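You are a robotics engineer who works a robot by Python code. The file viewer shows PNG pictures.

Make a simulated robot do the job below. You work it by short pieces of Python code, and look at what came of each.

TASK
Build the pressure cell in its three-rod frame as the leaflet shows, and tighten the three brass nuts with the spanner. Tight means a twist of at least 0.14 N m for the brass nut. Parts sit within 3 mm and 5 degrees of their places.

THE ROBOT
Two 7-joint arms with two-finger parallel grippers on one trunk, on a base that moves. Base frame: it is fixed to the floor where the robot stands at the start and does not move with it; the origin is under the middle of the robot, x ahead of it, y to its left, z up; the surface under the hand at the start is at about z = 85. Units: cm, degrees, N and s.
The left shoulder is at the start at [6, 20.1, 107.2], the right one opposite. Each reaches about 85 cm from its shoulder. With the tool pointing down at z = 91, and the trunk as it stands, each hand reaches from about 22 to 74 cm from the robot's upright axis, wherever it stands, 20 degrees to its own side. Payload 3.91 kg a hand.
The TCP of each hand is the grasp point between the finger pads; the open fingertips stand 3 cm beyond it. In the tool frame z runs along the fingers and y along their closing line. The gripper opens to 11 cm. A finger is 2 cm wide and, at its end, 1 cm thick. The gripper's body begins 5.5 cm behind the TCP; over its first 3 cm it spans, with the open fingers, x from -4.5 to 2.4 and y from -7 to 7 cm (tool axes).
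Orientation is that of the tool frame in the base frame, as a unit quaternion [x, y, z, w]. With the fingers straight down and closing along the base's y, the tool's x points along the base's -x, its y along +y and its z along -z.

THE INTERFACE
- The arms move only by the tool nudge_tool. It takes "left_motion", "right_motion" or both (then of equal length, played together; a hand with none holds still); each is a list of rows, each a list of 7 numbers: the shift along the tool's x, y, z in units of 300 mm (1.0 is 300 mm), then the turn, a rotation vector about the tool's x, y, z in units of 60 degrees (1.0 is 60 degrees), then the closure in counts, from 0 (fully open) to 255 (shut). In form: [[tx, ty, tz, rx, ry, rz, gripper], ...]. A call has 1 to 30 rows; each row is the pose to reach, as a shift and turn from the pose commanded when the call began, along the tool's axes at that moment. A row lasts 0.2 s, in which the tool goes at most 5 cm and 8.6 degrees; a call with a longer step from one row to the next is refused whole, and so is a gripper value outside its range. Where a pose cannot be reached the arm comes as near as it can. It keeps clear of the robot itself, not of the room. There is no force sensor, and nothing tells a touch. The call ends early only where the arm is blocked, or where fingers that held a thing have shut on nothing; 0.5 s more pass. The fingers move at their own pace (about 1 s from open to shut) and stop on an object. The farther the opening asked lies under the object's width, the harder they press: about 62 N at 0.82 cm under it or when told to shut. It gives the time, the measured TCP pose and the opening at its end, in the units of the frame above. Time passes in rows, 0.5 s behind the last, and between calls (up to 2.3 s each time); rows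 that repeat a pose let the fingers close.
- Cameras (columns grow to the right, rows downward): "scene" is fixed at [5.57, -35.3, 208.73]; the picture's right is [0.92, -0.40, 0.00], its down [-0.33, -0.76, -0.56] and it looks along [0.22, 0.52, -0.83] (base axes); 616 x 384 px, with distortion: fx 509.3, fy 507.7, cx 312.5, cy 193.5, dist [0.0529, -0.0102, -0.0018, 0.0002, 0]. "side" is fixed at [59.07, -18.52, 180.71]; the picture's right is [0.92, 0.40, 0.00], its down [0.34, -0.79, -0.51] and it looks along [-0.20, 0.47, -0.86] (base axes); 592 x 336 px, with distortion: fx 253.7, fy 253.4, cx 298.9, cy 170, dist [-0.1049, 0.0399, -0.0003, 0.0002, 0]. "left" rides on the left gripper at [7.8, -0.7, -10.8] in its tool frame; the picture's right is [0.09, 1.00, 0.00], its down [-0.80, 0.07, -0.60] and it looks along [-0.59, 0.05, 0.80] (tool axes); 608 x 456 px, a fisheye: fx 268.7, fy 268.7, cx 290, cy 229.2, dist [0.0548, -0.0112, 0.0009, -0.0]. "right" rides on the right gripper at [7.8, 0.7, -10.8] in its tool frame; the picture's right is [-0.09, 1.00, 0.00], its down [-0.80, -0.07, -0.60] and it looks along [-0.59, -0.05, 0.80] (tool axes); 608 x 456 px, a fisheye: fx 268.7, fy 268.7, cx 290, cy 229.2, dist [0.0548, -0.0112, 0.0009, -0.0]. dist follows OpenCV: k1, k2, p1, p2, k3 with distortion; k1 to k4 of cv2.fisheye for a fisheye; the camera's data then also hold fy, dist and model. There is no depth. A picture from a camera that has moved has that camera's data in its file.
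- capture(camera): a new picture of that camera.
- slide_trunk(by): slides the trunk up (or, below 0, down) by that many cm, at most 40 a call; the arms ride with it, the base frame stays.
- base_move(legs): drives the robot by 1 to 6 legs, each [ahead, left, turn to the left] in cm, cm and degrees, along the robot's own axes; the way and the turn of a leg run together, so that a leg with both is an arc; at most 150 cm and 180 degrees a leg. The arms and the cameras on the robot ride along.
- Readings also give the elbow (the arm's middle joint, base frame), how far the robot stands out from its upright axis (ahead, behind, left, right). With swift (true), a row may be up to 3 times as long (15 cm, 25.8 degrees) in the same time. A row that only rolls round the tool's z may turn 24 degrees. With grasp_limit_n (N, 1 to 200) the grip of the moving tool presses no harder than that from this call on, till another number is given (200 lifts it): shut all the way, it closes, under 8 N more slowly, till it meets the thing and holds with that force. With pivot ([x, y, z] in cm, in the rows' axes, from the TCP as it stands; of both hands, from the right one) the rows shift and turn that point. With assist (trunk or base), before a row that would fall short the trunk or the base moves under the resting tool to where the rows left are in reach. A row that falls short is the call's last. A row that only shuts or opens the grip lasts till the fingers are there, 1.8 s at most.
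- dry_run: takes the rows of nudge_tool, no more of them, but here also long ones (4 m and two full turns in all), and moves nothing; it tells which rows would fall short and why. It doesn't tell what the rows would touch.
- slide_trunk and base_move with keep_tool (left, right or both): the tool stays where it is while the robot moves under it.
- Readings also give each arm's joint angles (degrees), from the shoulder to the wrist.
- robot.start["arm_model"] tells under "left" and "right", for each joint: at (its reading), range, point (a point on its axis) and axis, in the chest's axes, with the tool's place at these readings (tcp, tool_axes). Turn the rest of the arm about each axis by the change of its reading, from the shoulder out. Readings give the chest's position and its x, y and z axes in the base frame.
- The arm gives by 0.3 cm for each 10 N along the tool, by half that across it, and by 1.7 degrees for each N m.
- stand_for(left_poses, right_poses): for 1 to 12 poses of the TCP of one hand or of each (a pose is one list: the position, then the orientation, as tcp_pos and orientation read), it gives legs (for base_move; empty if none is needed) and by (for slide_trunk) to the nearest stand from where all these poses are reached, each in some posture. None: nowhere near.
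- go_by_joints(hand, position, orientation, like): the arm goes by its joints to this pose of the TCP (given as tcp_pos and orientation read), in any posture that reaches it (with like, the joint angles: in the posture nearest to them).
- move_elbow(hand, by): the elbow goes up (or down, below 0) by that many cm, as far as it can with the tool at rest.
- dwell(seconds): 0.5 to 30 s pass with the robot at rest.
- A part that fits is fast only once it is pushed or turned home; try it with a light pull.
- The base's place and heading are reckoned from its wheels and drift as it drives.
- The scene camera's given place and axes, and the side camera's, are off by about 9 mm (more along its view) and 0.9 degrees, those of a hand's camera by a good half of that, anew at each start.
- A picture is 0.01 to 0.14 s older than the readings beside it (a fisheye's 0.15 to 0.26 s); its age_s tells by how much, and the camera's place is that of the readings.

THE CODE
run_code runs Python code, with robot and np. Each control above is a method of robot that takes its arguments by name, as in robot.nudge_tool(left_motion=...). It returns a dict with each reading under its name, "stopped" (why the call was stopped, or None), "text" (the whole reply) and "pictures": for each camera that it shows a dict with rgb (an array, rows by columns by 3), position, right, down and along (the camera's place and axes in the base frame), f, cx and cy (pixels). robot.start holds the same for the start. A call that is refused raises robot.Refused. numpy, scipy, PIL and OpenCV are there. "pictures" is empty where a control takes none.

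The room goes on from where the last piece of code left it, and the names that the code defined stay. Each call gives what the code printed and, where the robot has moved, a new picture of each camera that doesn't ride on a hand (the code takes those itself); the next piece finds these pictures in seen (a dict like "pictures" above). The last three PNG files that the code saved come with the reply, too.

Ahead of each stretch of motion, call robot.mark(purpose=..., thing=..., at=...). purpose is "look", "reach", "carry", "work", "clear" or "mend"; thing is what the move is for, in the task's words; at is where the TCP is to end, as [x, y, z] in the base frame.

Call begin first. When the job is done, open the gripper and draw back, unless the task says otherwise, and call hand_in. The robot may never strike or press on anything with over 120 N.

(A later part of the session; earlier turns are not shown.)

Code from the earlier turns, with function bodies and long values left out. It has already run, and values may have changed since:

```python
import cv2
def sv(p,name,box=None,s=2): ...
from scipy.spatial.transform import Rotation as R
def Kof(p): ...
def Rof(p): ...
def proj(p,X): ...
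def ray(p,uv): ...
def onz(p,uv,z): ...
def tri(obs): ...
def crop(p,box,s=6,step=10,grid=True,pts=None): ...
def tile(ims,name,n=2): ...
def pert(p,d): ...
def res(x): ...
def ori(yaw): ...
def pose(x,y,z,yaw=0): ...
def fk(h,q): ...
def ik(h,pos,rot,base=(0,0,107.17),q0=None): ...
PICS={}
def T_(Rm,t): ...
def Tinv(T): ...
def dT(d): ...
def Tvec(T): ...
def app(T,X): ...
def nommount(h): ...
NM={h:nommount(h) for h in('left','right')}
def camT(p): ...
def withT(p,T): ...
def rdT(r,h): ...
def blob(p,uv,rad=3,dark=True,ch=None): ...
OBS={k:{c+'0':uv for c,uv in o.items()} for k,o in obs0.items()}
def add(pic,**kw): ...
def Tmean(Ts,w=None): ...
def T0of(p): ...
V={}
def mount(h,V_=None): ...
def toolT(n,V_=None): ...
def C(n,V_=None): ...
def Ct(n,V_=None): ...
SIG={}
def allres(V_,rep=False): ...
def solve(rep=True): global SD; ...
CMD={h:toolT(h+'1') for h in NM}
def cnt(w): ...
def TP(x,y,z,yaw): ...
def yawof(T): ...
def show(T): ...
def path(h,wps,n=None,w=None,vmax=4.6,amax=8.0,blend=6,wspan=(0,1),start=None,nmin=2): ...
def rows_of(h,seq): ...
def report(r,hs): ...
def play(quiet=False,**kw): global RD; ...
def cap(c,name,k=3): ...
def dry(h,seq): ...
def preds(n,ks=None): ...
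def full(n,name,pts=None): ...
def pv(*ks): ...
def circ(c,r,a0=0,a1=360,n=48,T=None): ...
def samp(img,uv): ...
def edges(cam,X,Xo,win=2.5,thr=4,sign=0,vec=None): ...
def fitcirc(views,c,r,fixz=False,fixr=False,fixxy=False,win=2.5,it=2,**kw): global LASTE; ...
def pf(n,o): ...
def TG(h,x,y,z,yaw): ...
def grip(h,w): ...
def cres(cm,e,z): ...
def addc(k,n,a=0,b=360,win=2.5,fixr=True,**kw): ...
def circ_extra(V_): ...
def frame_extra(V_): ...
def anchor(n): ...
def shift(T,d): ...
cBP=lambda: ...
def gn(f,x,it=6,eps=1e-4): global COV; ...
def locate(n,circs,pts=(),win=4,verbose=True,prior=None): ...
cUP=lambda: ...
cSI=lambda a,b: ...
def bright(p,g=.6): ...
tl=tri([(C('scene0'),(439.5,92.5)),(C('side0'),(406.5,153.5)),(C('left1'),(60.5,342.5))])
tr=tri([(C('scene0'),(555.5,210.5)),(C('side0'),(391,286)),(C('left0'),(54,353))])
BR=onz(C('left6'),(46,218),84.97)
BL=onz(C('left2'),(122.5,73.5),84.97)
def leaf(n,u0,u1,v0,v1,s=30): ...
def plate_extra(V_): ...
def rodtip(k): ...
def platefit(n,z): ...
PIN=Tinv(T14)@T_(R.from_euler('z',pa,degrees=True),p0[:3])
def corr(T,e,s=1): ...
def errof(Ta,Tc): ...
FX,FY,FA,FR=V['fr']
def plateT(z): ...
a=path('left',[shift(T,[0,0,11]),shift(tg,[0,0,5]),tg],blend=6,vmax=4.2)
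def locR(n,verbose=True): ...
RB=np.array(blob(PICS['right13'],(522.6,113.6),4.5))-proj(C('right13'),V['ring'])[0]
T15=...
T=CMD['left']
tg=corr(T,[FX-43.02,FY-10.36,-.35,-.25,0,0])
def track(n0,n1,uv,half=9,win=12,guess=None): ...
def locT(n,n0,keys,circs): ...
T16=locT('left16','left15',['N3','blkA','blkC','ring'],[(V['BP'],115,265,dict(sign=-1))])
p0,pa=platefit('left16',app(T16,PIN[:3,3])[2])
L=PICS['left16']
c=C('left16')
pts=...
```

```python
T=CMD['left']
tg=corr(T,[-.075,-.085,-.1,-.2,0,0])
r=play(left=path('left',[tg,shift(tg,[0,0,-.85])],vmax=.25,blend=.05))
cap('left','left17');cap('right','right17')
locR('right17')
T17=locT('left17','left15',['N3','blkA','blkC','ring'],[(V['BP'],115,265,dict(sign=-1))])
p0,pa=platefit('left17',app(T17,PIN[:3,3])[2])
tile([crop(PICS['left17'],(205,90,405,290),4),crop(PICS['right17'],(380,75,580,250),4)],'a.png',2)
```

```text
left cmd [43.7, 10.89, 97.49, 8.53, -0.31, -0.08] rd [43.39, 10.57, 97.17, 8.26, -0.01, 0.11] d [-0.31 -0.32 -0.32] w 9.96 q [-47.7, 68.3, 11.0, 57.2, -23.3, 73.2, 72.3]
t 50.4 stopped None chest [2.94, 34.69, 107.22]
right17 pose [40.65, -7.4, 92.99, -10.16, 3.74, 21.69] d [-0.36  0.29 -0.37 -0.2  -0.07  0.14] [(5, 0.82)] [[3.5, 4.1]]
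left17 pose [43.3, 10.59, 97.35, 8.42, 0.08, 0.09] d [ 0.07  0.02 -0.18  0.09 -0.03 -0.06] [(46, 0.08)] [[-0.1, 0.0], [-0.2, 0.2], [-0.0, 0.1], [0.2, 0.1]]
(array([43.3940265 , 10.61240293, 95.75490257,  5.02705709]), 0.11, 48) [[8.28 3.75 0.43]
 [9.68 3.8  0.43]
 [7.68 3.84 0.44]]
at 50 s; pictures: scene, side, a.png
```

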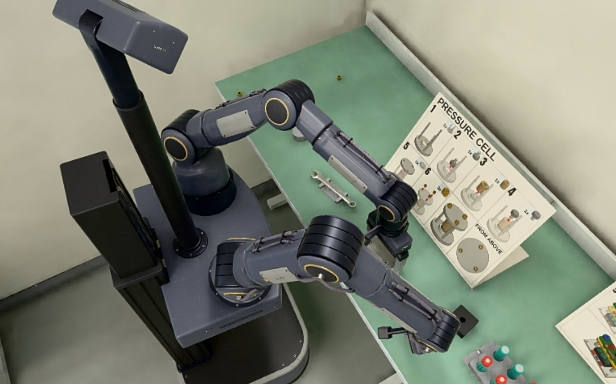

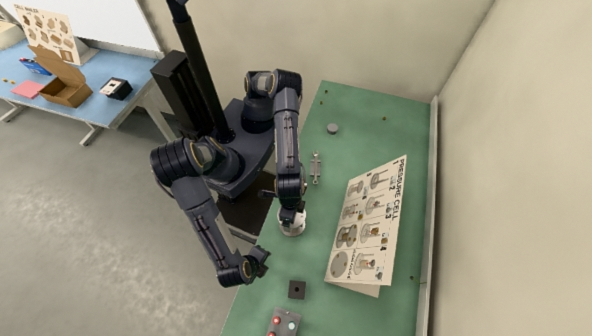

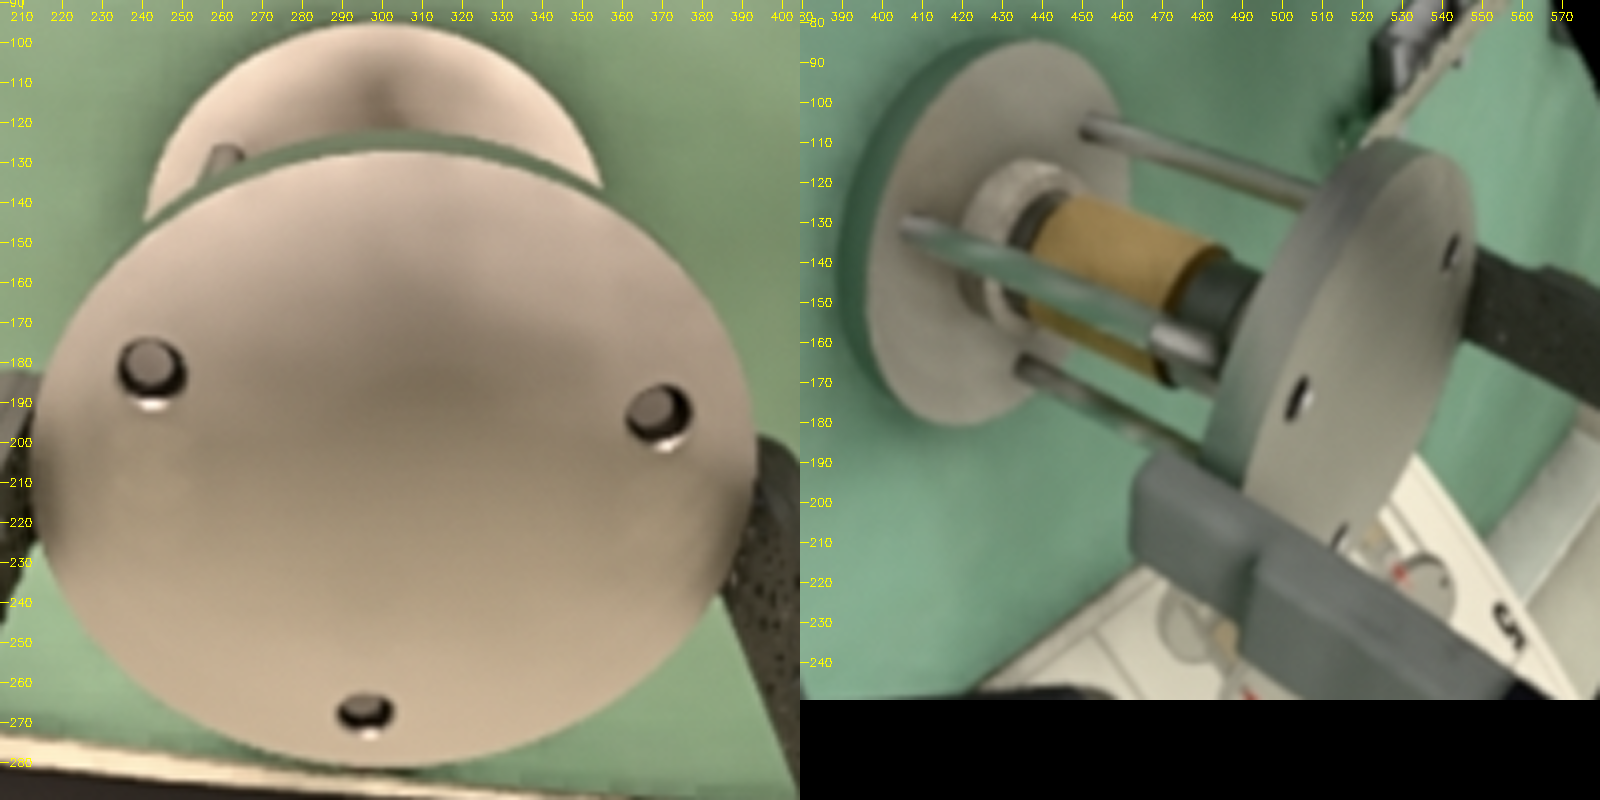

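```python
def locR(n,verbose=True): 
    p=PICS[n];p['Trd']=toolT('right16');p.update({k:v for k,v in withT(p,p['Trd']@NM['right']).items() if k in('position','right','down','along')})
    return locate(n,[cBP()],[],prior=np.array([.04,.04,.04,.03,.03,.03]),verbose=verbose,win=2.5)
T=CMD['left']
r=play(left=path('left',[shift(T,[0,-.04,-1.95])],vmax=.5))
cap('left','left18');cap('right','right18')
locR('right18')
T18=locT('left18','left15',['N3','blkA','blkC','ring'],[(V['BP'],115,265,dict(sign=-1))])
p0,pa=platefit('left18',app(T18,PIN[:3,3])[2])
o=pf('stereo',fitcirc([('left18',0,360),('right18',-10,200)],p0[:3],5.02,fixr=True,vec=(-1,.7,0),thr=2))
tile([crop(PICS['left18'],(205,90,405,310),4),crop(PICS['right18'],(380,75,580,250),4)],'a.png',2)
```

```text
left cmd [43.7, 10.85, 95.54, 8.53, -0.31, -0.08] rd [43.43, 10.63, 95.91, 8.26, 0.0, 0.0] d [-0.27 -0.22  0.37] w 9.96 q [-47.5, 69.2, 10.7, 58.1, -23.4, 71.1, 72.5]
t 51.7 stopped None chest [2.88, 34.71, 107.24]
right18 pose [40.22, -7.48, 92.54, -9.99, 3.64, 21.52] d [ 0.01 -0.   -0.    0.   -0.   -0.  ] [(39, 0.06)] []
left18 pose [43.31, 10.57, 95.91, 8.37, 0.05, 0.05] d [ 0.09  0.   -0.09 -0.11 -0.03 -0.02] [(45, 0.06)] [[0.2, 0.0], [-0.2, 0.1], [0.1, -0.1], [-0.1, 0.2]]
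(array([43.39786887, 10.58642222, 94.31476311,  5.02370491]), 0.13, 47) [[8.23 3.8  0.5 ]
 [8.46 3.8  0.51]
 [8.73 3.82 0.5 ]]
stereo [43.389 10.585 94.332  5.02 ] (0.17, 75)
at 53 s; pictures: scene, side, a.png
```

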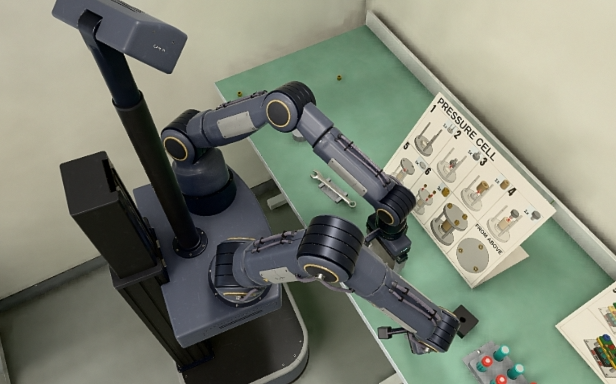

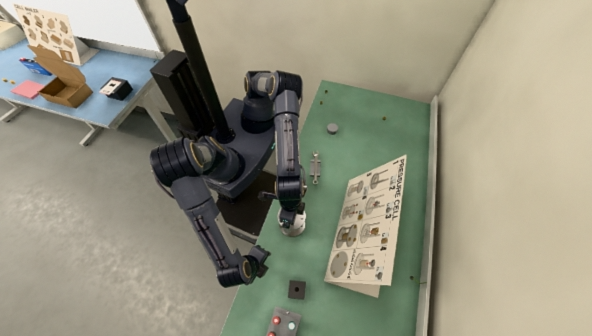

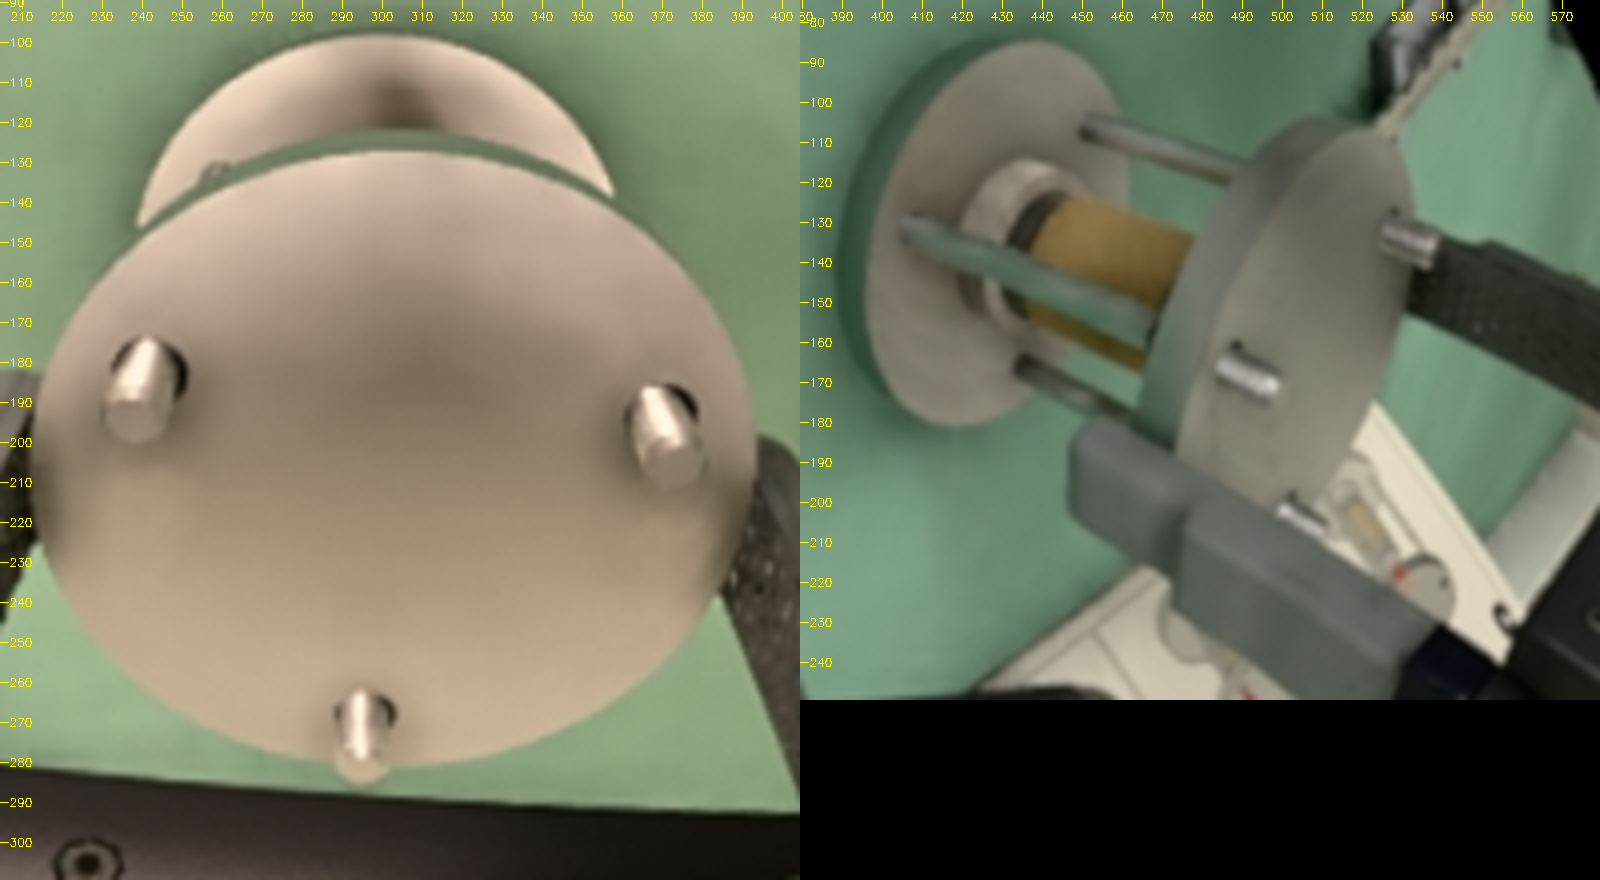

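```python
c=C('right13')
u=pf('UP top',fitcirc([('right13',30,190)],[43.42,10.52,93.0],1.5,fixr=True,fixxy=True,vec=(-.3,1,0),thr=2))
ub=pf('UP bot',fitcirc([('right13',170,240)],[43.42,10.52,92.0],1.5,fixr=True,fixxy=True,vec=(1,0,-1),thr=2))
c15=C('right15')
pb=pf('plate bottom',fitcirc([('right15',170,250)],[43.015,10.362,96.0],5.0,fixr=True,fixxy=True,vec=(-1,1,0),thr=2,win=4))
pt=pf('plate top',fitcirc([('right15',20,150)],[43.015,10.362,97.0],5.0,fixr=True,fixxy=True,vec=(-1,1,0),thr=2,win=4))
ped=pf('pedestal',fitcirc(['left15'],onz(C('left15'),(585.5,246.5),87.6),2.5,fixz=True,sign=-1));print(V['PL'])
cap('side','side18');cap('scene','scene18')
pts=np.vstack([proj(c,circ(u[:3],1.5)),proj(c,circ(ub[:3],1.5)),proj(c,circ([43.44,10.52,91.5],1.7)),proj(c,circ([43.44,10.52,88.0],1.7))])
p2=np.vstack([proj(c15,circ(pb[:3],5,n=90)),proj(c15,circ(pt[:3],5,n=90))])
tile([crop(PICS['right13'],(420,105,510,190),8,pts=pts),crop(PICS['right15'],(470,100,570,225),6,pts=p2)],'a.png')
tile([leaf('right13',0,.25,0,.45,45),leaf('right13',.25,.5,0,.45,45),leaf('right9',0,.25,0,.45,45),leaf('right9',.25,.5,0,.45,45),leaf('left2',0,.25,0,.45,45),leaf('scene1',.5,.75,0,.45,45)],'b.png',3)
```

```text
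UP top [43.42 10.52 92.94  1.5 ] (0.13, 42)
UP bot [43.42  10.52  91.778  1.5  ] (0.05, 48)
plate bottom [43.015 10.362 96.06   5.   ] (0.21, 42)
plate top [43.015 10.362 97.03   5.   ] (0.1, 30)
pedestal [42.03  60.232 87.6    2.567] (0.2, 48)
[42.17304164 61.05884478 88.70167674  5.00896885]
Traceback (most recent call last):
  File "code41", line 13, in <module>
    tile([leaf('right13',0,.25,0,.45,45),leaf('right13',.25,.5,0,.45,45),leaf('right9',0,.25,0,.45,45),leaf('right9',.25,.5,0,.45,45),leaf('left2',0,.25,0,.45,45),leaf('scene1',.5,.75,0,.45,45)],'b.png',3)
          ~~~~^^^^^^^^^^^^^^^^^^^^^^^^^^
  File "code27", line 8, in leaf
    X=BL+uu[...,None]*(BR-BL)+vv[...,None]*up
      ~~~~~~~~~~~~~~~~~~~~~~~^~~~~~~~~~~~~~~~
ValueError: operands could not be broadcast together with shapes (2126,473,3) (2126,473,4)
at 53 s; pictures: a.png
```

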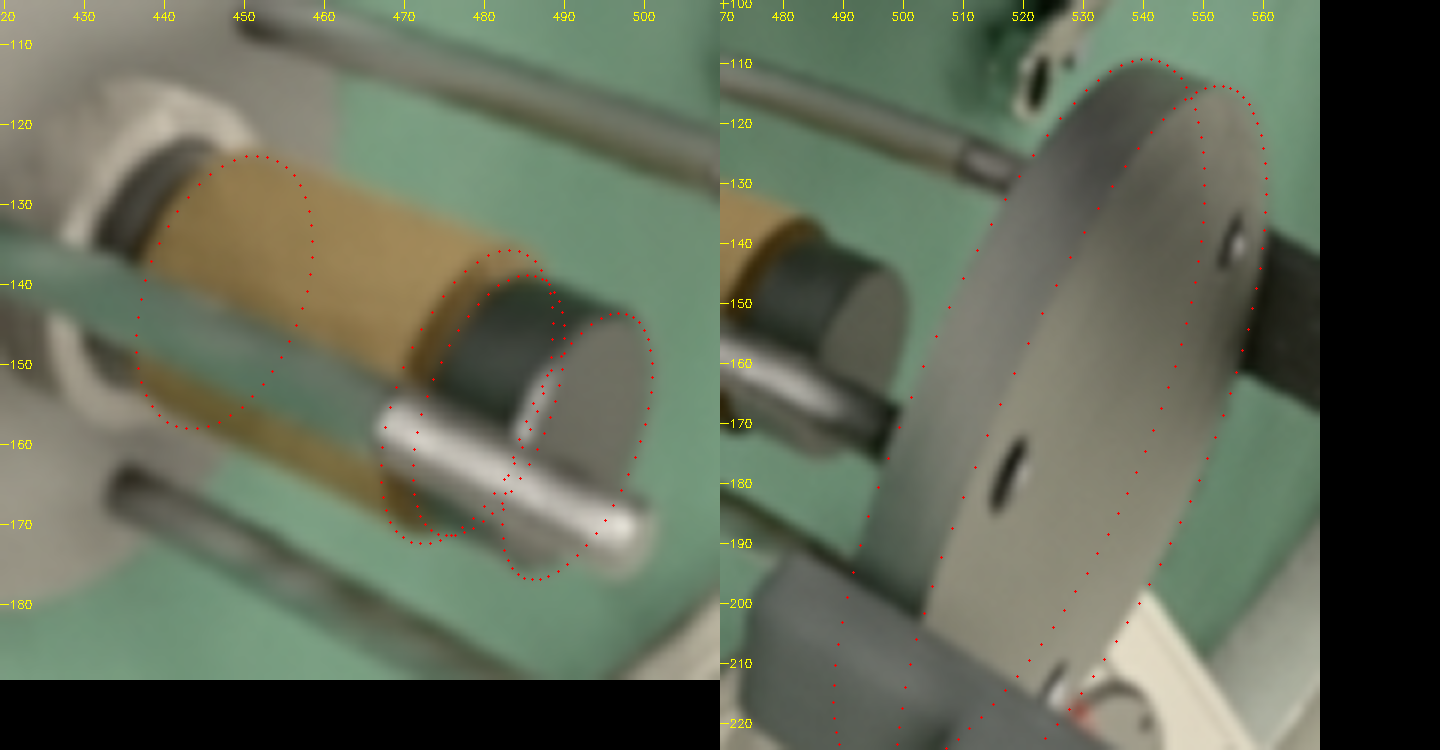

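```python
LUP=(tl[0]+tr[0]-BL-BR)/2
def leaf(n,u0,u1,v0,v1,s=30):
    Wd=np.linalg.norm(BR-BL);Hh=np.linalg.norm(LUP)
    uu,vv=np.meshgrid(np.linspace(u0,u1,int((u1-u0)*Wd*s)),np.linspace(v1,v0,int((v1-v0)*Hh*s)))
    X=BL+uu[...,None]*(BR-BL)+vv[...,None]*LUP
    a=samp(PICS[n]['rgb'],proj(C(n),X.reshape(-1,3)).reshape(*uu.shape,2));lo,hi=np.percentile(a,[2,99.5])
    return crop(np.clip((a-lo)/(hi-lo)*255,0,255),(0,0,a.shape[1],a.shape[0]),1,50)
tile([leaf('right13',0,.25,0,.42,45),leaf('right13',.25,.5,0,.42,45),leaf('right2',.25,.5,0,.42,45),leaf('right9',.25,.5,0,.42,45),leaf('left0',.5,.75,0,.42,45),leaf('scene1',.5,.75,0,.42,45)],'b.png',3)
print(fitcirc(['left15','left18','side18'],[42.15,61,87.3],2.55,sign=-1), fitcirc(['left15','left18'],[42.17,61.06,87.3],2.55,sign=-1,fixxy=True))
```

```text
(array([42.1597473 , 60.97501699, 87.29487823,  2.57979868]), 0.17, 143) (array([42.17      , 61.06      , 87.26704325,  2.59694013]), 0.21, 95)
at 53 s; pictures: b.png
```

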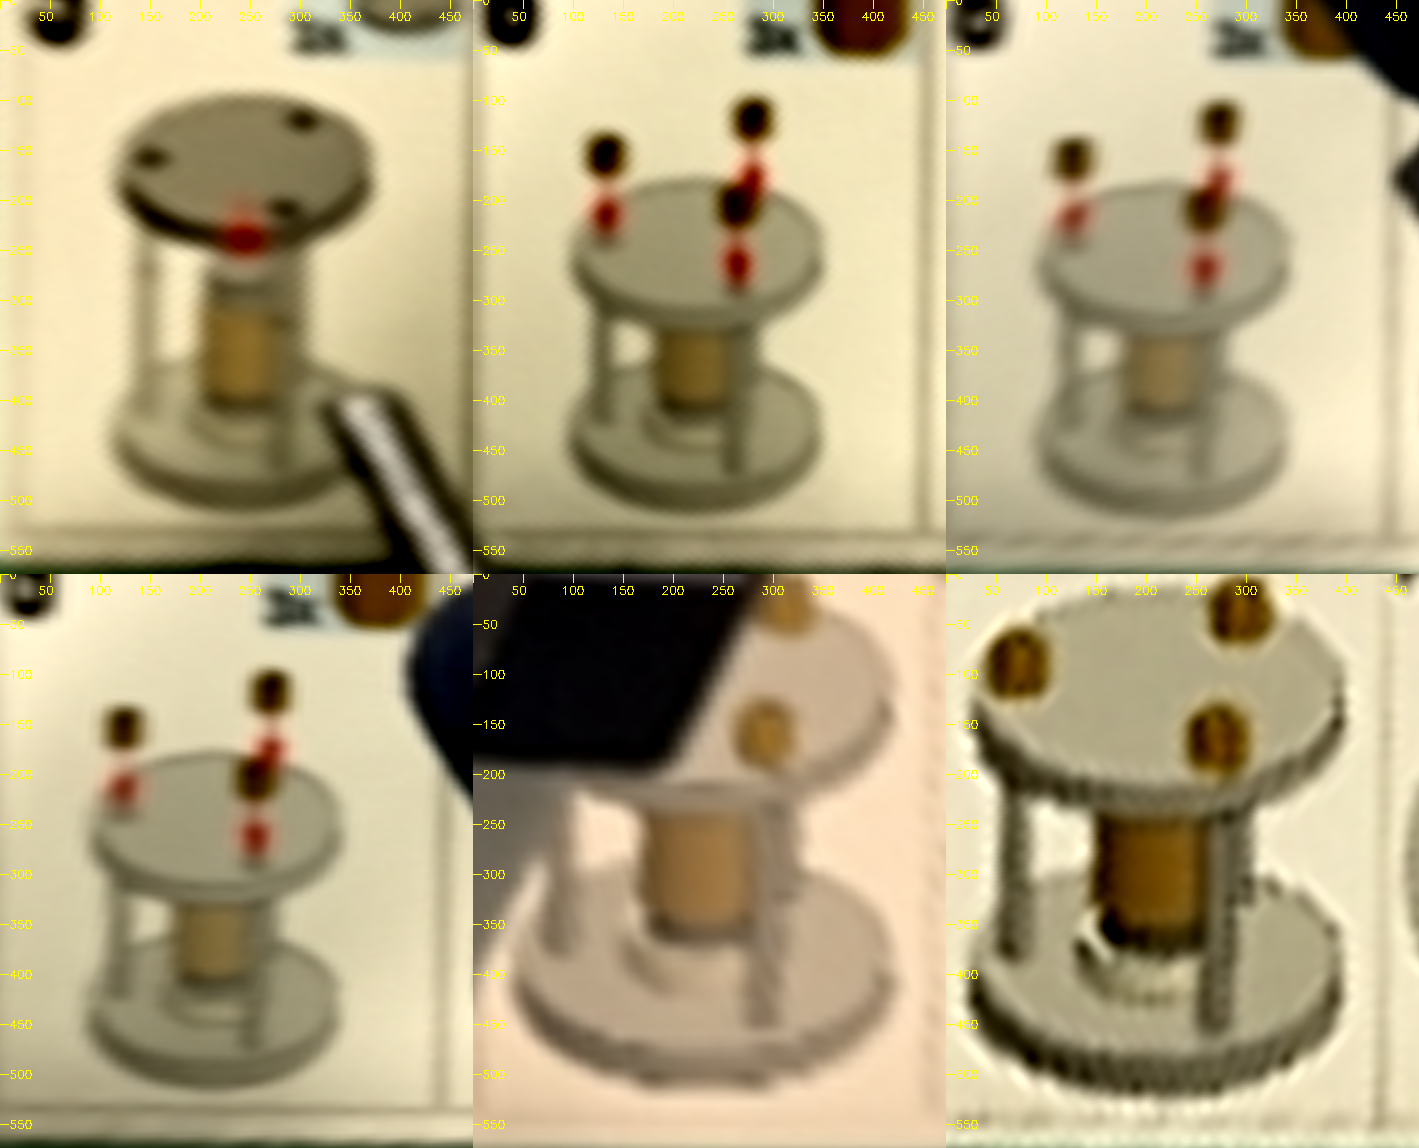

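```python
PZ=94.33
robot.mark(purpose='clear',thing='top plate of the frame',at=[43.4,10.6,102])
T=CMD['left']
play(left=[(shift(T,[0,0,.35]),0)]*3,quiet=True)
T=CMD['left']
n=V['N1']
robot.mark(purpose='reach',thing='first brass nut',at=[n[0],n[1],88.25])
t=TP(n[0]+.2,n[1]-.1,90.7,42)
a=path('left',[shift(T,[0,0,7.5]),shift(t,[0,0,8]),t],w=3.0,wspan=(.3,.8),blend=5)
dry('left',a)
r=play(left=a)
cap('left','left19');cap('right','right19');full('left19','l.png')
tile([crop(PICS['left19'],(275,160,330,215),12,5),crop(PICS['right19'],(380,75,560,230),5)],'a.png',2)
```

```text
every row is in reach
left cmd [31.22, 76.05, 90.7, 42.0, 0.0, 0.0] rd [31.14, 75.83, 90.75, 41.84, 0.35, 0.38] d [-0.08 -0.22  0.05] w 3.01 q [13.9, 12.6, -28.5, 124.4, -17.4, 31.8, 14.7]
t 58.6 stopped None chest [2.95, 35.0, 107.13]
at 59 s; pictures: scene, side, l.png, a.png
```

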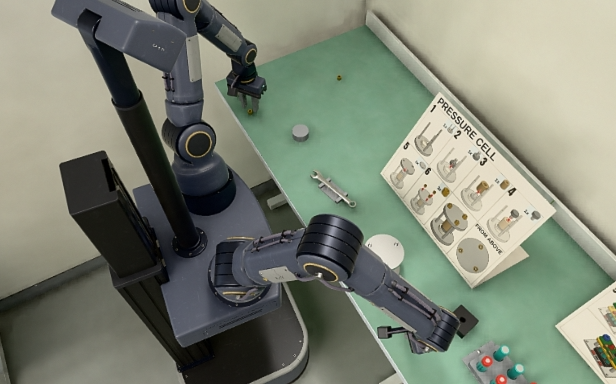

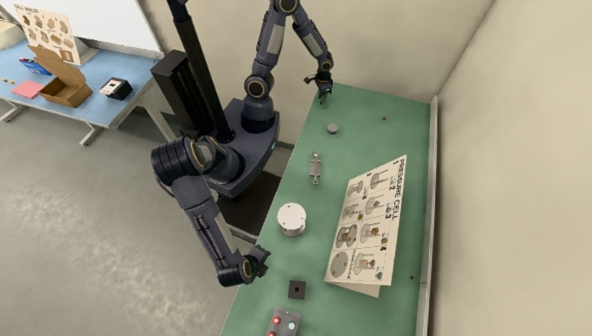

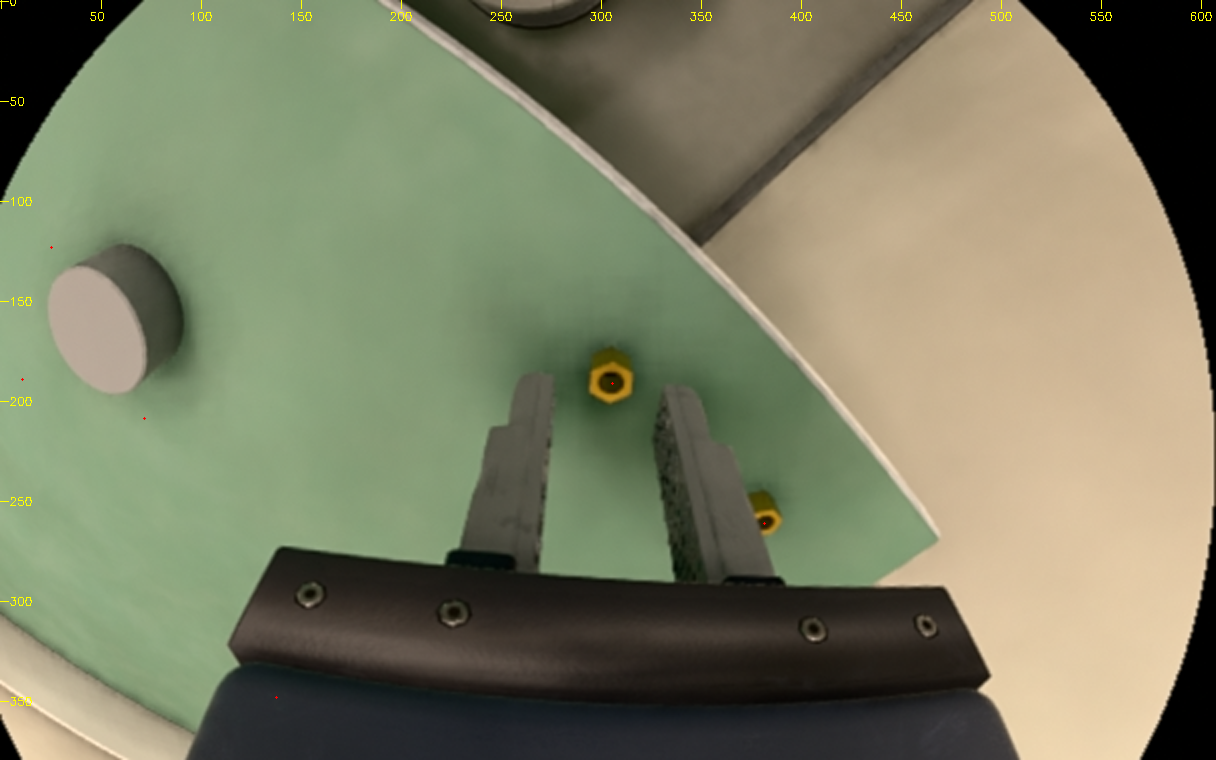

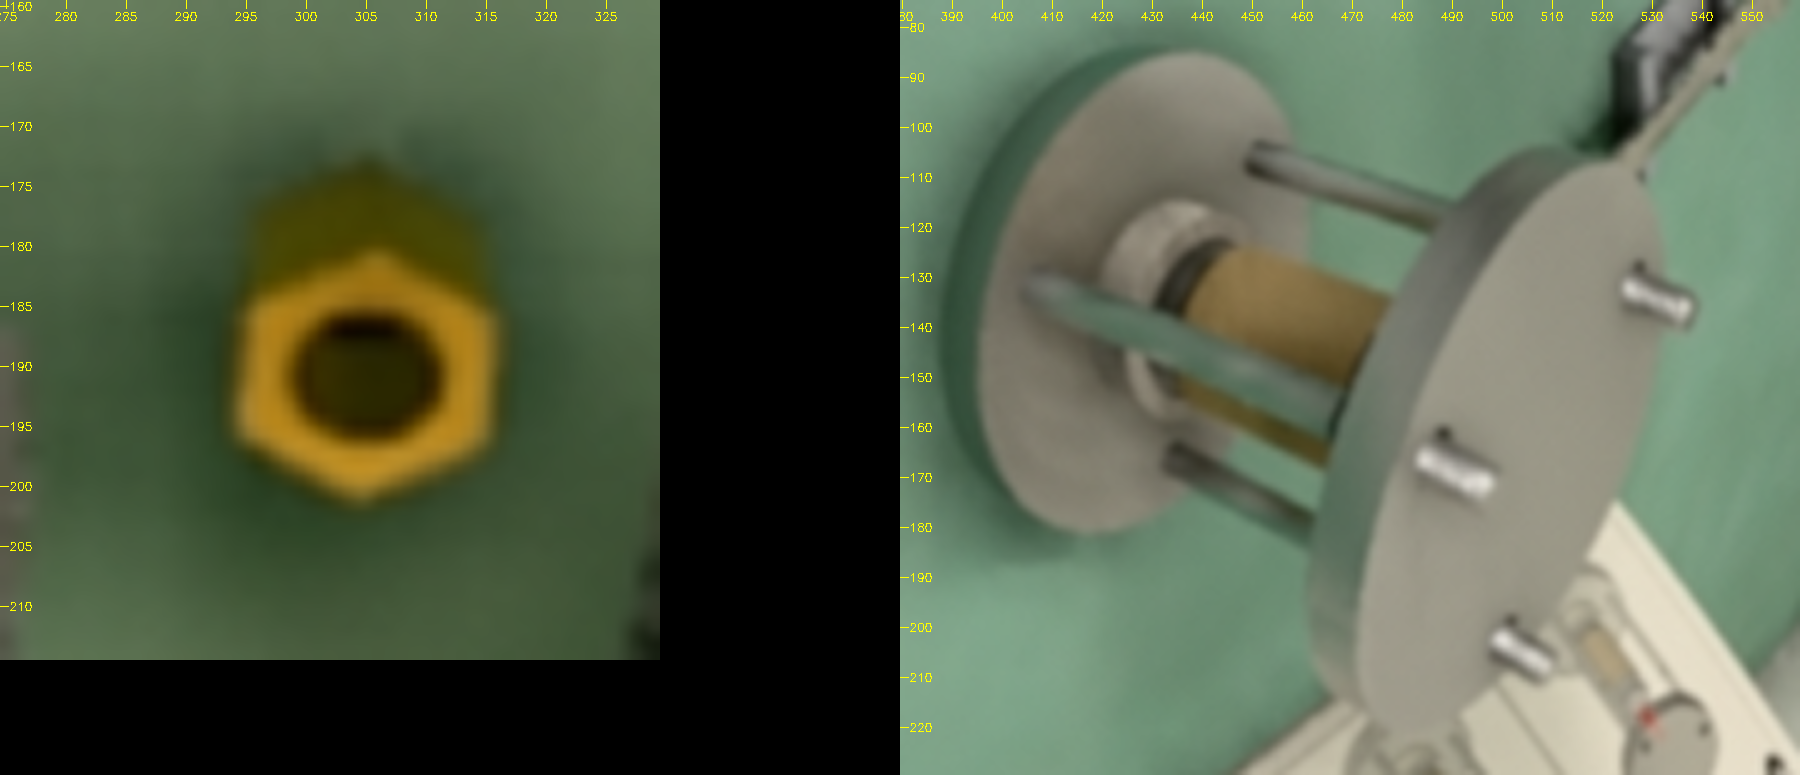

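```python
def hexpts(c,ang,af=1.3,sides=range(6),n=5,ext=.65):
    o=[]
    for k in sides:
        a=np.radians(ang+60*k);nn=np.array([np.cos(a),np.sin(a),0]);tt=np.array([-nn[1],nn[0],0])
        o.append((np.array(c)+nn*af/2+np.linspace(-ext,ext,n)[:,None]*tt*af*.2887,nn))
    return o
def hexline(c,ang,af=1.3): return np.vstack([x for x,_ in hexpts(c,ang,af,n=5,ext=1)])
def fithex(views,x,free,win=2,vec=(-1,.3,.7),thr=3,h=1.0,bottom=False,sides=range(6)):
    x=np.array(x,float)
    for it in range(3):
        E=[]
        for cm in views:
            for k in sides:
                for dz in ((0,-h) if bottom else (0,)):
                    X,nn=hexpts(x[:3]+[0,0,dz],x[3],x[4],[k])[0];d=cm['position']-X[2];d[2]=0
                    if dz and nn@d/np.linalg.norm(d)<.3: continue
                    e=edges(cm,X,X+.1*nn,win if it==0 else 1.5,thr,vec=vec)
                    if len(e):E.append((cm,k,dz,e))
        def f(y):
            z=x.copy();z[free]=y;r=[]
            for cm,k,dz,e in E:
                X,nn=hexpts(z[:3]+[0,0,dz],z[3],z[4],[k],n=2)[0];u=proj(cm,X);t=u[1]-u[0];t/=np.linalg.norm(t)
                r+=list((e-u[0])@np.array([t[1],-t[0]]))
            return np.array(r)
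        for j in range(2):
            w=1/np.sqrt(1+(f(x[free])/(.8 if it==0 else .3))**2);x[free]=gn(lambda y:f(y)*w,x[free],3)
    return x,round(float(np.median(np.abs(f(x[free])))),2),len(w)
L=PICS['left19']
add('left19',N1=(305.1,190.9),N2=blob(L,(381.5,260),5));SIG[('N2','left19')]=1
V['PED']=np.array([42.16,60.98,87.29,2.58])
for nme in('left15','left18'):
    for k in('N3','blkA','blkC'): OBS[k][nme]=tuple(proj(C(nme),V[k])[0])
    T=PICS[nme].pop('T0');V['p_'+nme]=Tvec(Tinv(T0of(PICS[nme]))@T)
    addc('BP',nme,115,265,sign=-1);addc('PED',nme,vec=(-1,1,0),thr=2)
addc('PED','left19',vec=(-1,.5,0),thr=2)
solve();pv('fr','BP','R1t','N1','N2','N3','PED','blkA','m_left','pad')
T=toolT('left19');print(show(T))
o=pf('hex',fithex([C('left19')],[*V['N1'],12,1.3],[0,1,3,4]))
print(app(Tinv(T),o[:3]))
c=C('left19')
tile([crop(L,(285,165,325,208),16,5,pts=proj(c,np.vstack([hexline(o[:3],o[3],o[4]),hexline(o[:3]-[0,0,1.2],o[3],o[4])])))],'a.png',1)
```

```text
BP left15 [43.41 10.53 85.99  5.02] 44
PED left15 [42.13 60.94 87.29  2.65] 42
BP left18 [43.41 10.53 85.99  5.02] 44
PED left18 [42.15 60.96 87.29  2.61] 41
PED left19 [42.12 61.1  87.29  2.57] 38
left0 {} rms 0.18 [-0.04 -0.05 -0.01  0.02 -0.1  -0.03]
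right0 {} rms 0.2 [ 0.04  0.06  0.1  -0.06 -0.21 -0.07]
scene0 {'R1t': [0.3, -1.1]} rms 0.25 [0.]
side0 {} rms 0.14 [0.]
left1 {} rms 0.16 [ 0.01 -0.1  -0.11  0.03  0.07  0.11]
right2 {} rms 0.19 [ 0.01 -0.01  0.05  0.21 -0.04  0.13]
right4 {} rms 0.23 [ 0.01  0.02  0.02  0.12 -0.01  0.01]
right1 {'R3t': [-0.7, 1.1]} rms 0.29 [ 0.04  0.1  -0.04  0.01  0.01  0.01]
left9 {'ring': [1.4, 1.6]} rms 0.66 [-0.04  0.14 -0.01  0.26  0.05 -0.04]
left19 {'N2': [-0.7, -0.0]} rms 0.32 [ 0.01  0.04 -0.02 -0.    0.06  0.15]
left2 {} rms 0.02 [ 0.06 -0.06  0.09  0.2   0.06 -0.1 ]
left3 {} rms 0.01 [ 0.05 -0.01  0.06  0.12  0.04 -0.09]
left15 {} rms 0.03 [ 0.05 -0.01 -0.07 -0.02 -0.05  0.06]
left18 {} rms 0.03 [ 0.07  0.   -0.06 -0.09 -0.04 -0.04]
left4 {'ring': [-0.2, -0.8], 'R1b': [-0.2, 0.7], 'R2b': [0.3, 0.8]} rms 0.41 [ 0.01 -0.08 -0.1  -0.04 -0.11 -0.01]
left6 {} rms 0.24 [-0.1  -0.05  0.03  0.   -0.05 -0.11]
right11 {} rms 0.27 [ 0.02  0.19  0.06 -0.09 -0.01 -0.08]
right13 {'ring': [-0.3, -0.8]} rms 0.35 [-0.08 -0.04  0.   -0.05  0.12  0.01]
right9 {} rms 0.13 [-0.09 -0.08 -0.03  0.   -0.04  0.03]
left pad [[-0.1, 0.3], [0.1, 0.3], [0.2, 0.2], [-0.1, -0.7]] [0.01 0.01] scr [[0.0, -0.1], [0.0, -0.1], [0.0, 0.1], [-0.0, 0.1]] mount [-0.56 -0.51  0.04 -0.17 -0.59 -0.52]
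right pad [[-0.2, -0.2], [0.2, 0.0], [0.1, -0.1], [0.1, -0.1]] [ 0.04  0.04 -0.03] scr [[0.0, 0.0], [-0.0, -0.0], [-0.0, -0.0], [0.0, 0.0]] mount [ 0.12  0.35 -0.29 -0.09  0.41  0.  ]
chi 0.51
fr [43.43 10.53  8.6   3.79] [0.04 0.03 0.16 0.01]
BP [43.43 10.53 85.99  5.02] [0.04 0.03 0.08 0.01]
R1t [42.05  7.   95.41] [0.04 0.03 0.07]
N1 [31.03 76.15 85.92] [0.06 0.06 0.09]
N2 [30.61 85.07 85.93] [0.06 0.07 0.09]
N3 [63.85 78.54 85.92] [0.07 0.07 0.09]
PED [42.18 61.03 87.2   2.61] [0.06 0.08 0.09 0.01]
blkA [50.96 -8.73 84.84] [0.05 0.04 0.09]
m_left [ 0.29 -0.72  0.32  0.76 -0.23 -0.07] [0.03 0.01 0.06 0.05 0.08 0.06]
pad [0.96 2.99 0.   5.5 ] [0.01 0.05 0.02 0.01]
[31.09, 75.89, 90.72, 41.7, 0.28, 0.37]
hex [31.033 76.147 85.925 14.596  1.355] (0.06, 30)
[-0.08719631  0.22470688  4.79561415]
at 59 s; pictures: a.png
```

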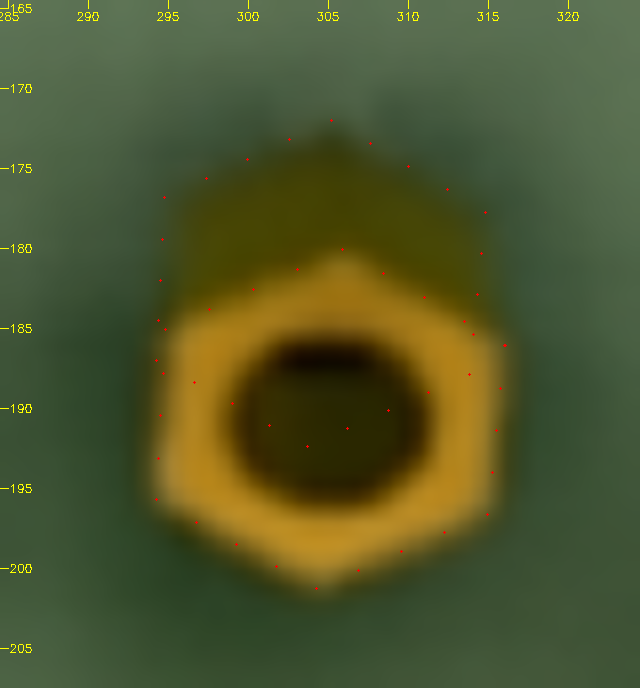

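```python
def aim(h,Tact,Twant,gain=1.0):
    return corr(CMD[h],errof(Twant,Tact)*gain)
NZ=2.1
want=TP(o[0],o[1],o[2]+NZ,44.6)
r=play(left=path('left',[aim('left',T,want)],vmax=1.2,w=2.4))
cap('left','left20');L=PICS['left20']
cPED=lambda:(V['PED'],0,360,dict(vec=(-1,.5,0),thr=2))
o2=fithex([C('left20')],o,[0,1,3,4],win=4)[0];uv=proj(C('left20'),o2[:3])[0]
T=locate('left20',[cPED()],[(V['N1'],uv),(V['N1'],uv)])
o2=pf('hex',fithex([C('left20')],o,[0,1,3,4]));print(app(Tinv(T),o2[:3]))
tile([crop(L,(255,165,355,260),7,10)],'a.png',1)
```

```text
left cmd [31.16, 76.31, 88.01, 44.9, -0.26, -0.38] rd [31.1, 76.12, 88.01, 44.56, 0.04, -0.11] d [-0.06 -0.19  0.  ] w 2.39 q [17.1, 17.9, -27.8, 124.1, -13.9, 26.7, 13.6]
t 59.7 stopped None chest [2.94, 34.97, 107.15]
left20 pose [31.14, 75.99, 88.04, 44.58, -0.03, -0.08] d [ 0.04 -0.17 -0.05 -0.05  0.07 -0.03] [(37, 0.19)] [[-0.1, -0.0], [-0.1, -0.0]]
hex [31.028 76.153 85.925 15.106  1.365] (0.07, 30)
[-0.03430569  0.19634815  2.11101894]
at 60 s; pictures: scene, side, a.png
```

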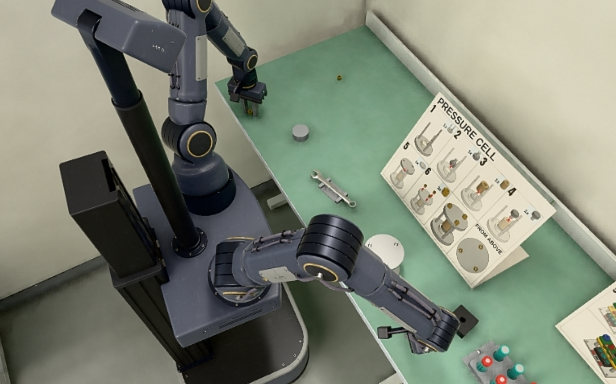

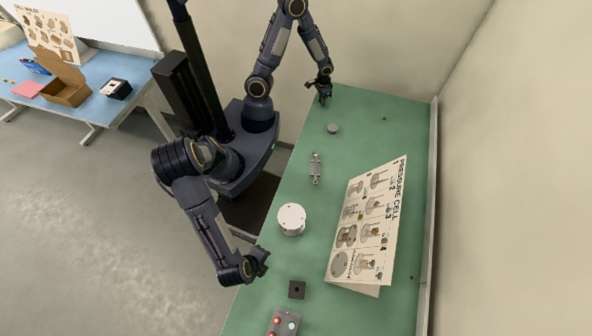

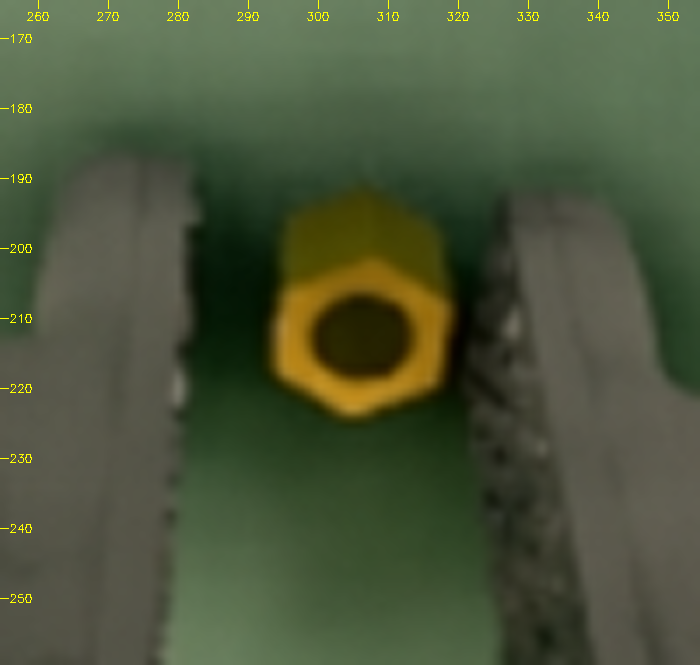

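```python
t=CMD['left']@dT([0,.12,0,0,0,0])
r=play(left=[(t,255)],grasp_limit_n=20)
assert 1.0<r['left_width']<1.5
EF=np.array([-.40,-.37,-.1,-.1,.38,.2])
rod=V['R1t'];RZ=rod[2]
robot.mark(purpose='carry',thing='first brass nut',at=[rod[0],rod[1],RZ+3.2])
tg=corr(TP(rod[0],rod[1],RZ+3.3+.5,95),EF,-1)
a=path('left',[shift(t,[0,0,12]),shift(tg,[0,0,5]),tg],blend=6)
dry('left',a)
r=play(left=a)
cap('left','left21');cap('right','right21');full('left21','l.png')
tile([crop(PICS['left21'],(255,150,355,245),8,10),crop(PICS['right21'],(460,120,560,215),8)],'a.png',2)
```

```text
left cmd [31.08, 76.39, 88.01, 44.9, -0.26, -0.38] rd [31.05, 76.3, 87.97, 44.77, 0.26, -0.02] d [-0.03 -0.09 -0.04] w 1.26 q [17.4, 17.7, -27.8, 124.2, -13.7, 26.5, 13.3]
t 61.0 stopped None chest [2.95, 34.99, 107.13]
every row is in reach
left cmd [42.45, 7.37, 99.31, 95.1, -0.38, -0.2] rd [42.04, 7.04, 99.01, 94.62, 0.01, -0.16] d [-0.41 -0.33 -0.3 ] w 1.25 q [-54.6, 71.6, 3.6, 47.9, -14.8, 77.6, 156.5]
t 66.0 stopped None chest [2.92, 34.83, 107.03]
at 66 s; pictures: scene, side, l.png, a.png
```

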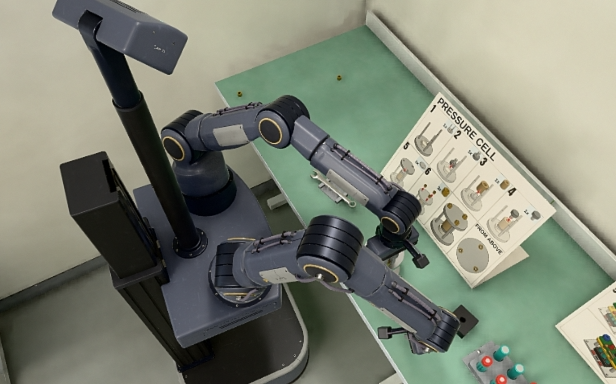

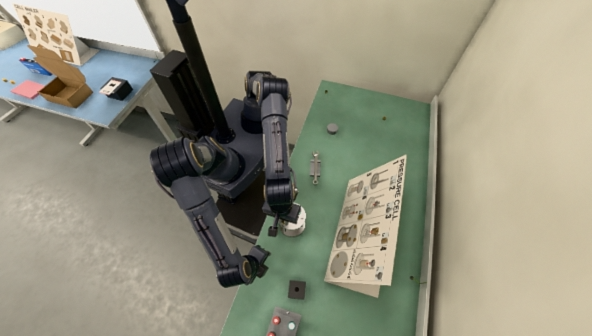

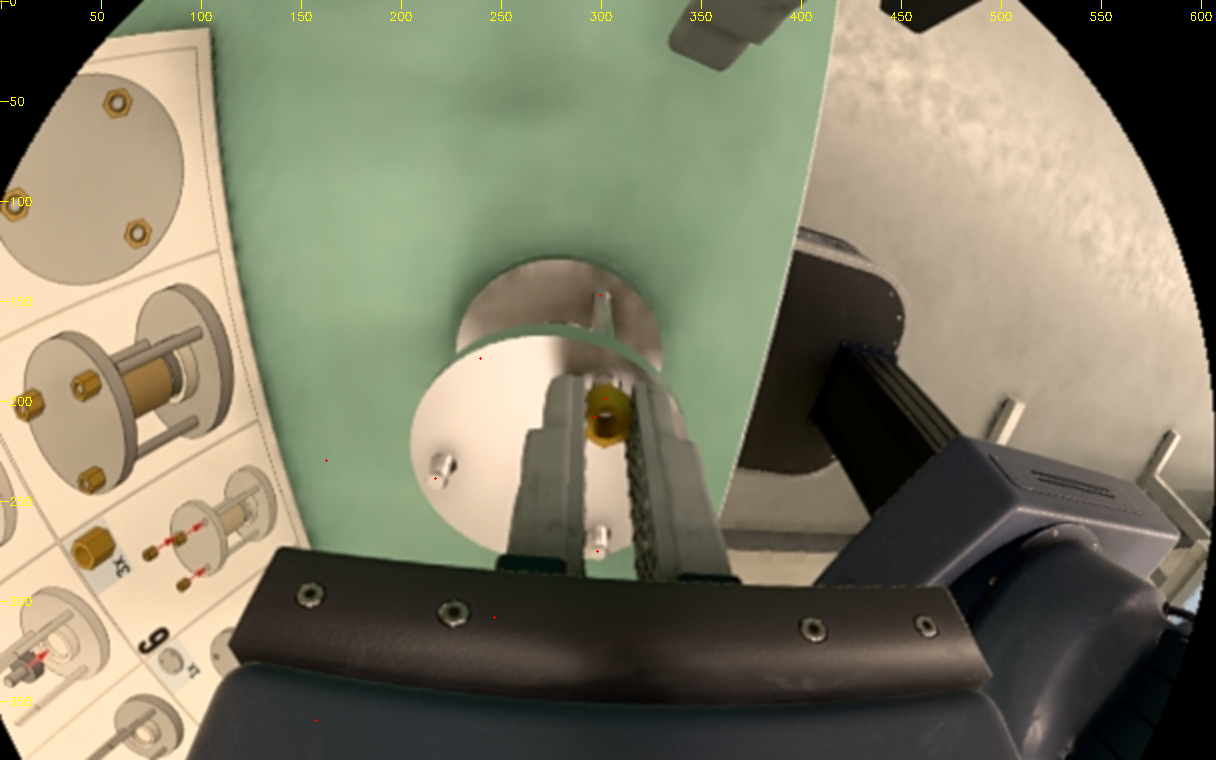

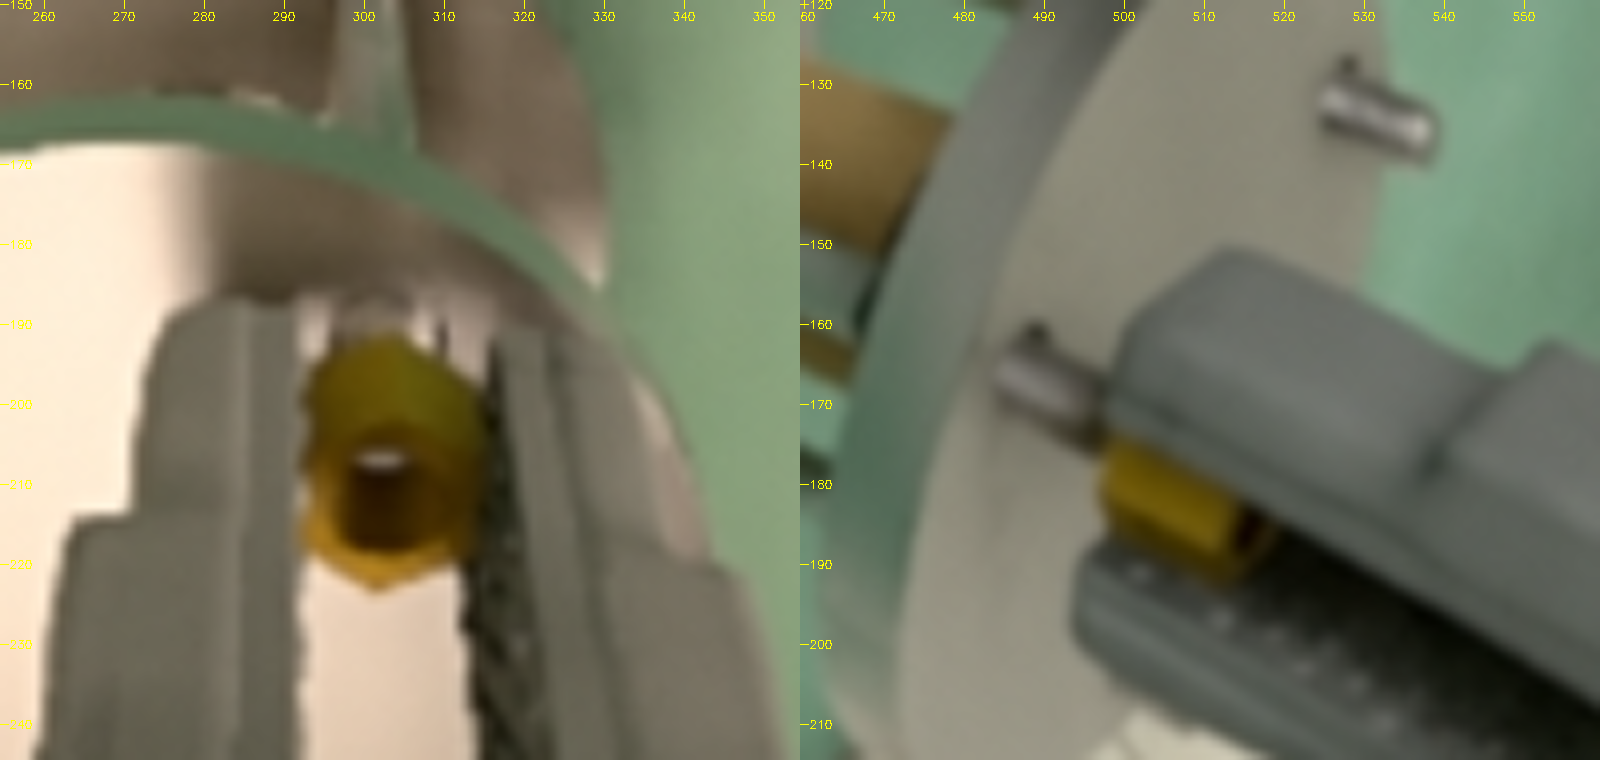

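```python
L=PICS['left21'];Rr=PICS['right21']
tile([leaf('left21',.48,.75,0,.45,60),leaf('left21',.25,.5,0,.45,60)],'c.png',2)
locR('right19');locR('right21')
V['TPL']=np.array([43.41,10.57,94.33,5.02])
cTP=lambda:(V['TPL'],0,360,dict(vec=(-1,.7,0),thr=3))
T=locate('left21',[(V['BP'],180,360,dict(vec=(-1,1,0),thr=2)),cTP()])
print(fitcirc([('right19',-10,190)],V['TPL'][:3],5.02,fixr=True,fixz=True,vec=(-1,.7,0),thr=2))
c=C('left21');cr=C('right21')
nt=app(T,[-.03,0,2.1]);print(nt,V['R1t'])
o=pf('hex L',fithex([c],[*nt,yawof(T)+90,1.33],[0,1],sides=[4,5],vec=(0,0,1)))
def rodpts(k,z0=94.33): return np.vstack([circ(V[k],.3,n=12),circ([*V[k][:2],z0],.38,n=12)])
M=np.vstack([hexline(nt,yawof(T)+90),hexline(nt-[0,0,1.2],yawof(T)+90)]+[rodpts(k) for k in('R1t','R2t','R3t')]+[circ(V['TPL'][:3],5,n=90),circ(V['BP'][:3],5,n=90),circ(V['R1b'],.38,n=12)])
tile([crop(L,(198,122,350,288),7,10,pts=proj(c,M))],'a.png',1)
tile([crop(Rr,(460,120,560,215),10,pts=proj(cr,M))],'b.png',1)
```

```text
right19 pose [40.23, -7.43, 92.58, -9.99, 3.64, 21.53] d [ 0.01  0.06 -0.02 -0.01 -0.   -0.  ] [(39, 0.1)] []
right21 pose [40.24, -7.48, 92.55, -10.0, 3.64, 21.52] d [-0.01  0.   -0.01  0.   -0.    0.  ] [(39, 0.07)] []
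left21 pose [42.13, 6.89, 98.98, 94.63, -0.18, 0.05] d [ 0.15 -0.07 -0.01 -0.16 -0.23  0.03] [(48, 0.09), (34, 0.17)] []
(array([43.43220103, 10.64546346, 94.33      ,  5.02      ]), 0.18, 26)
[42.12138512  6.91748876 96.8783196 ] [42.04813231  7.00435633 95.40754603]
hex L [ 42.107   6.903  96.878 184.629   1.33 ] (0.15, 10)
at 66 s; pictures: c.png, a.png, b.png
```

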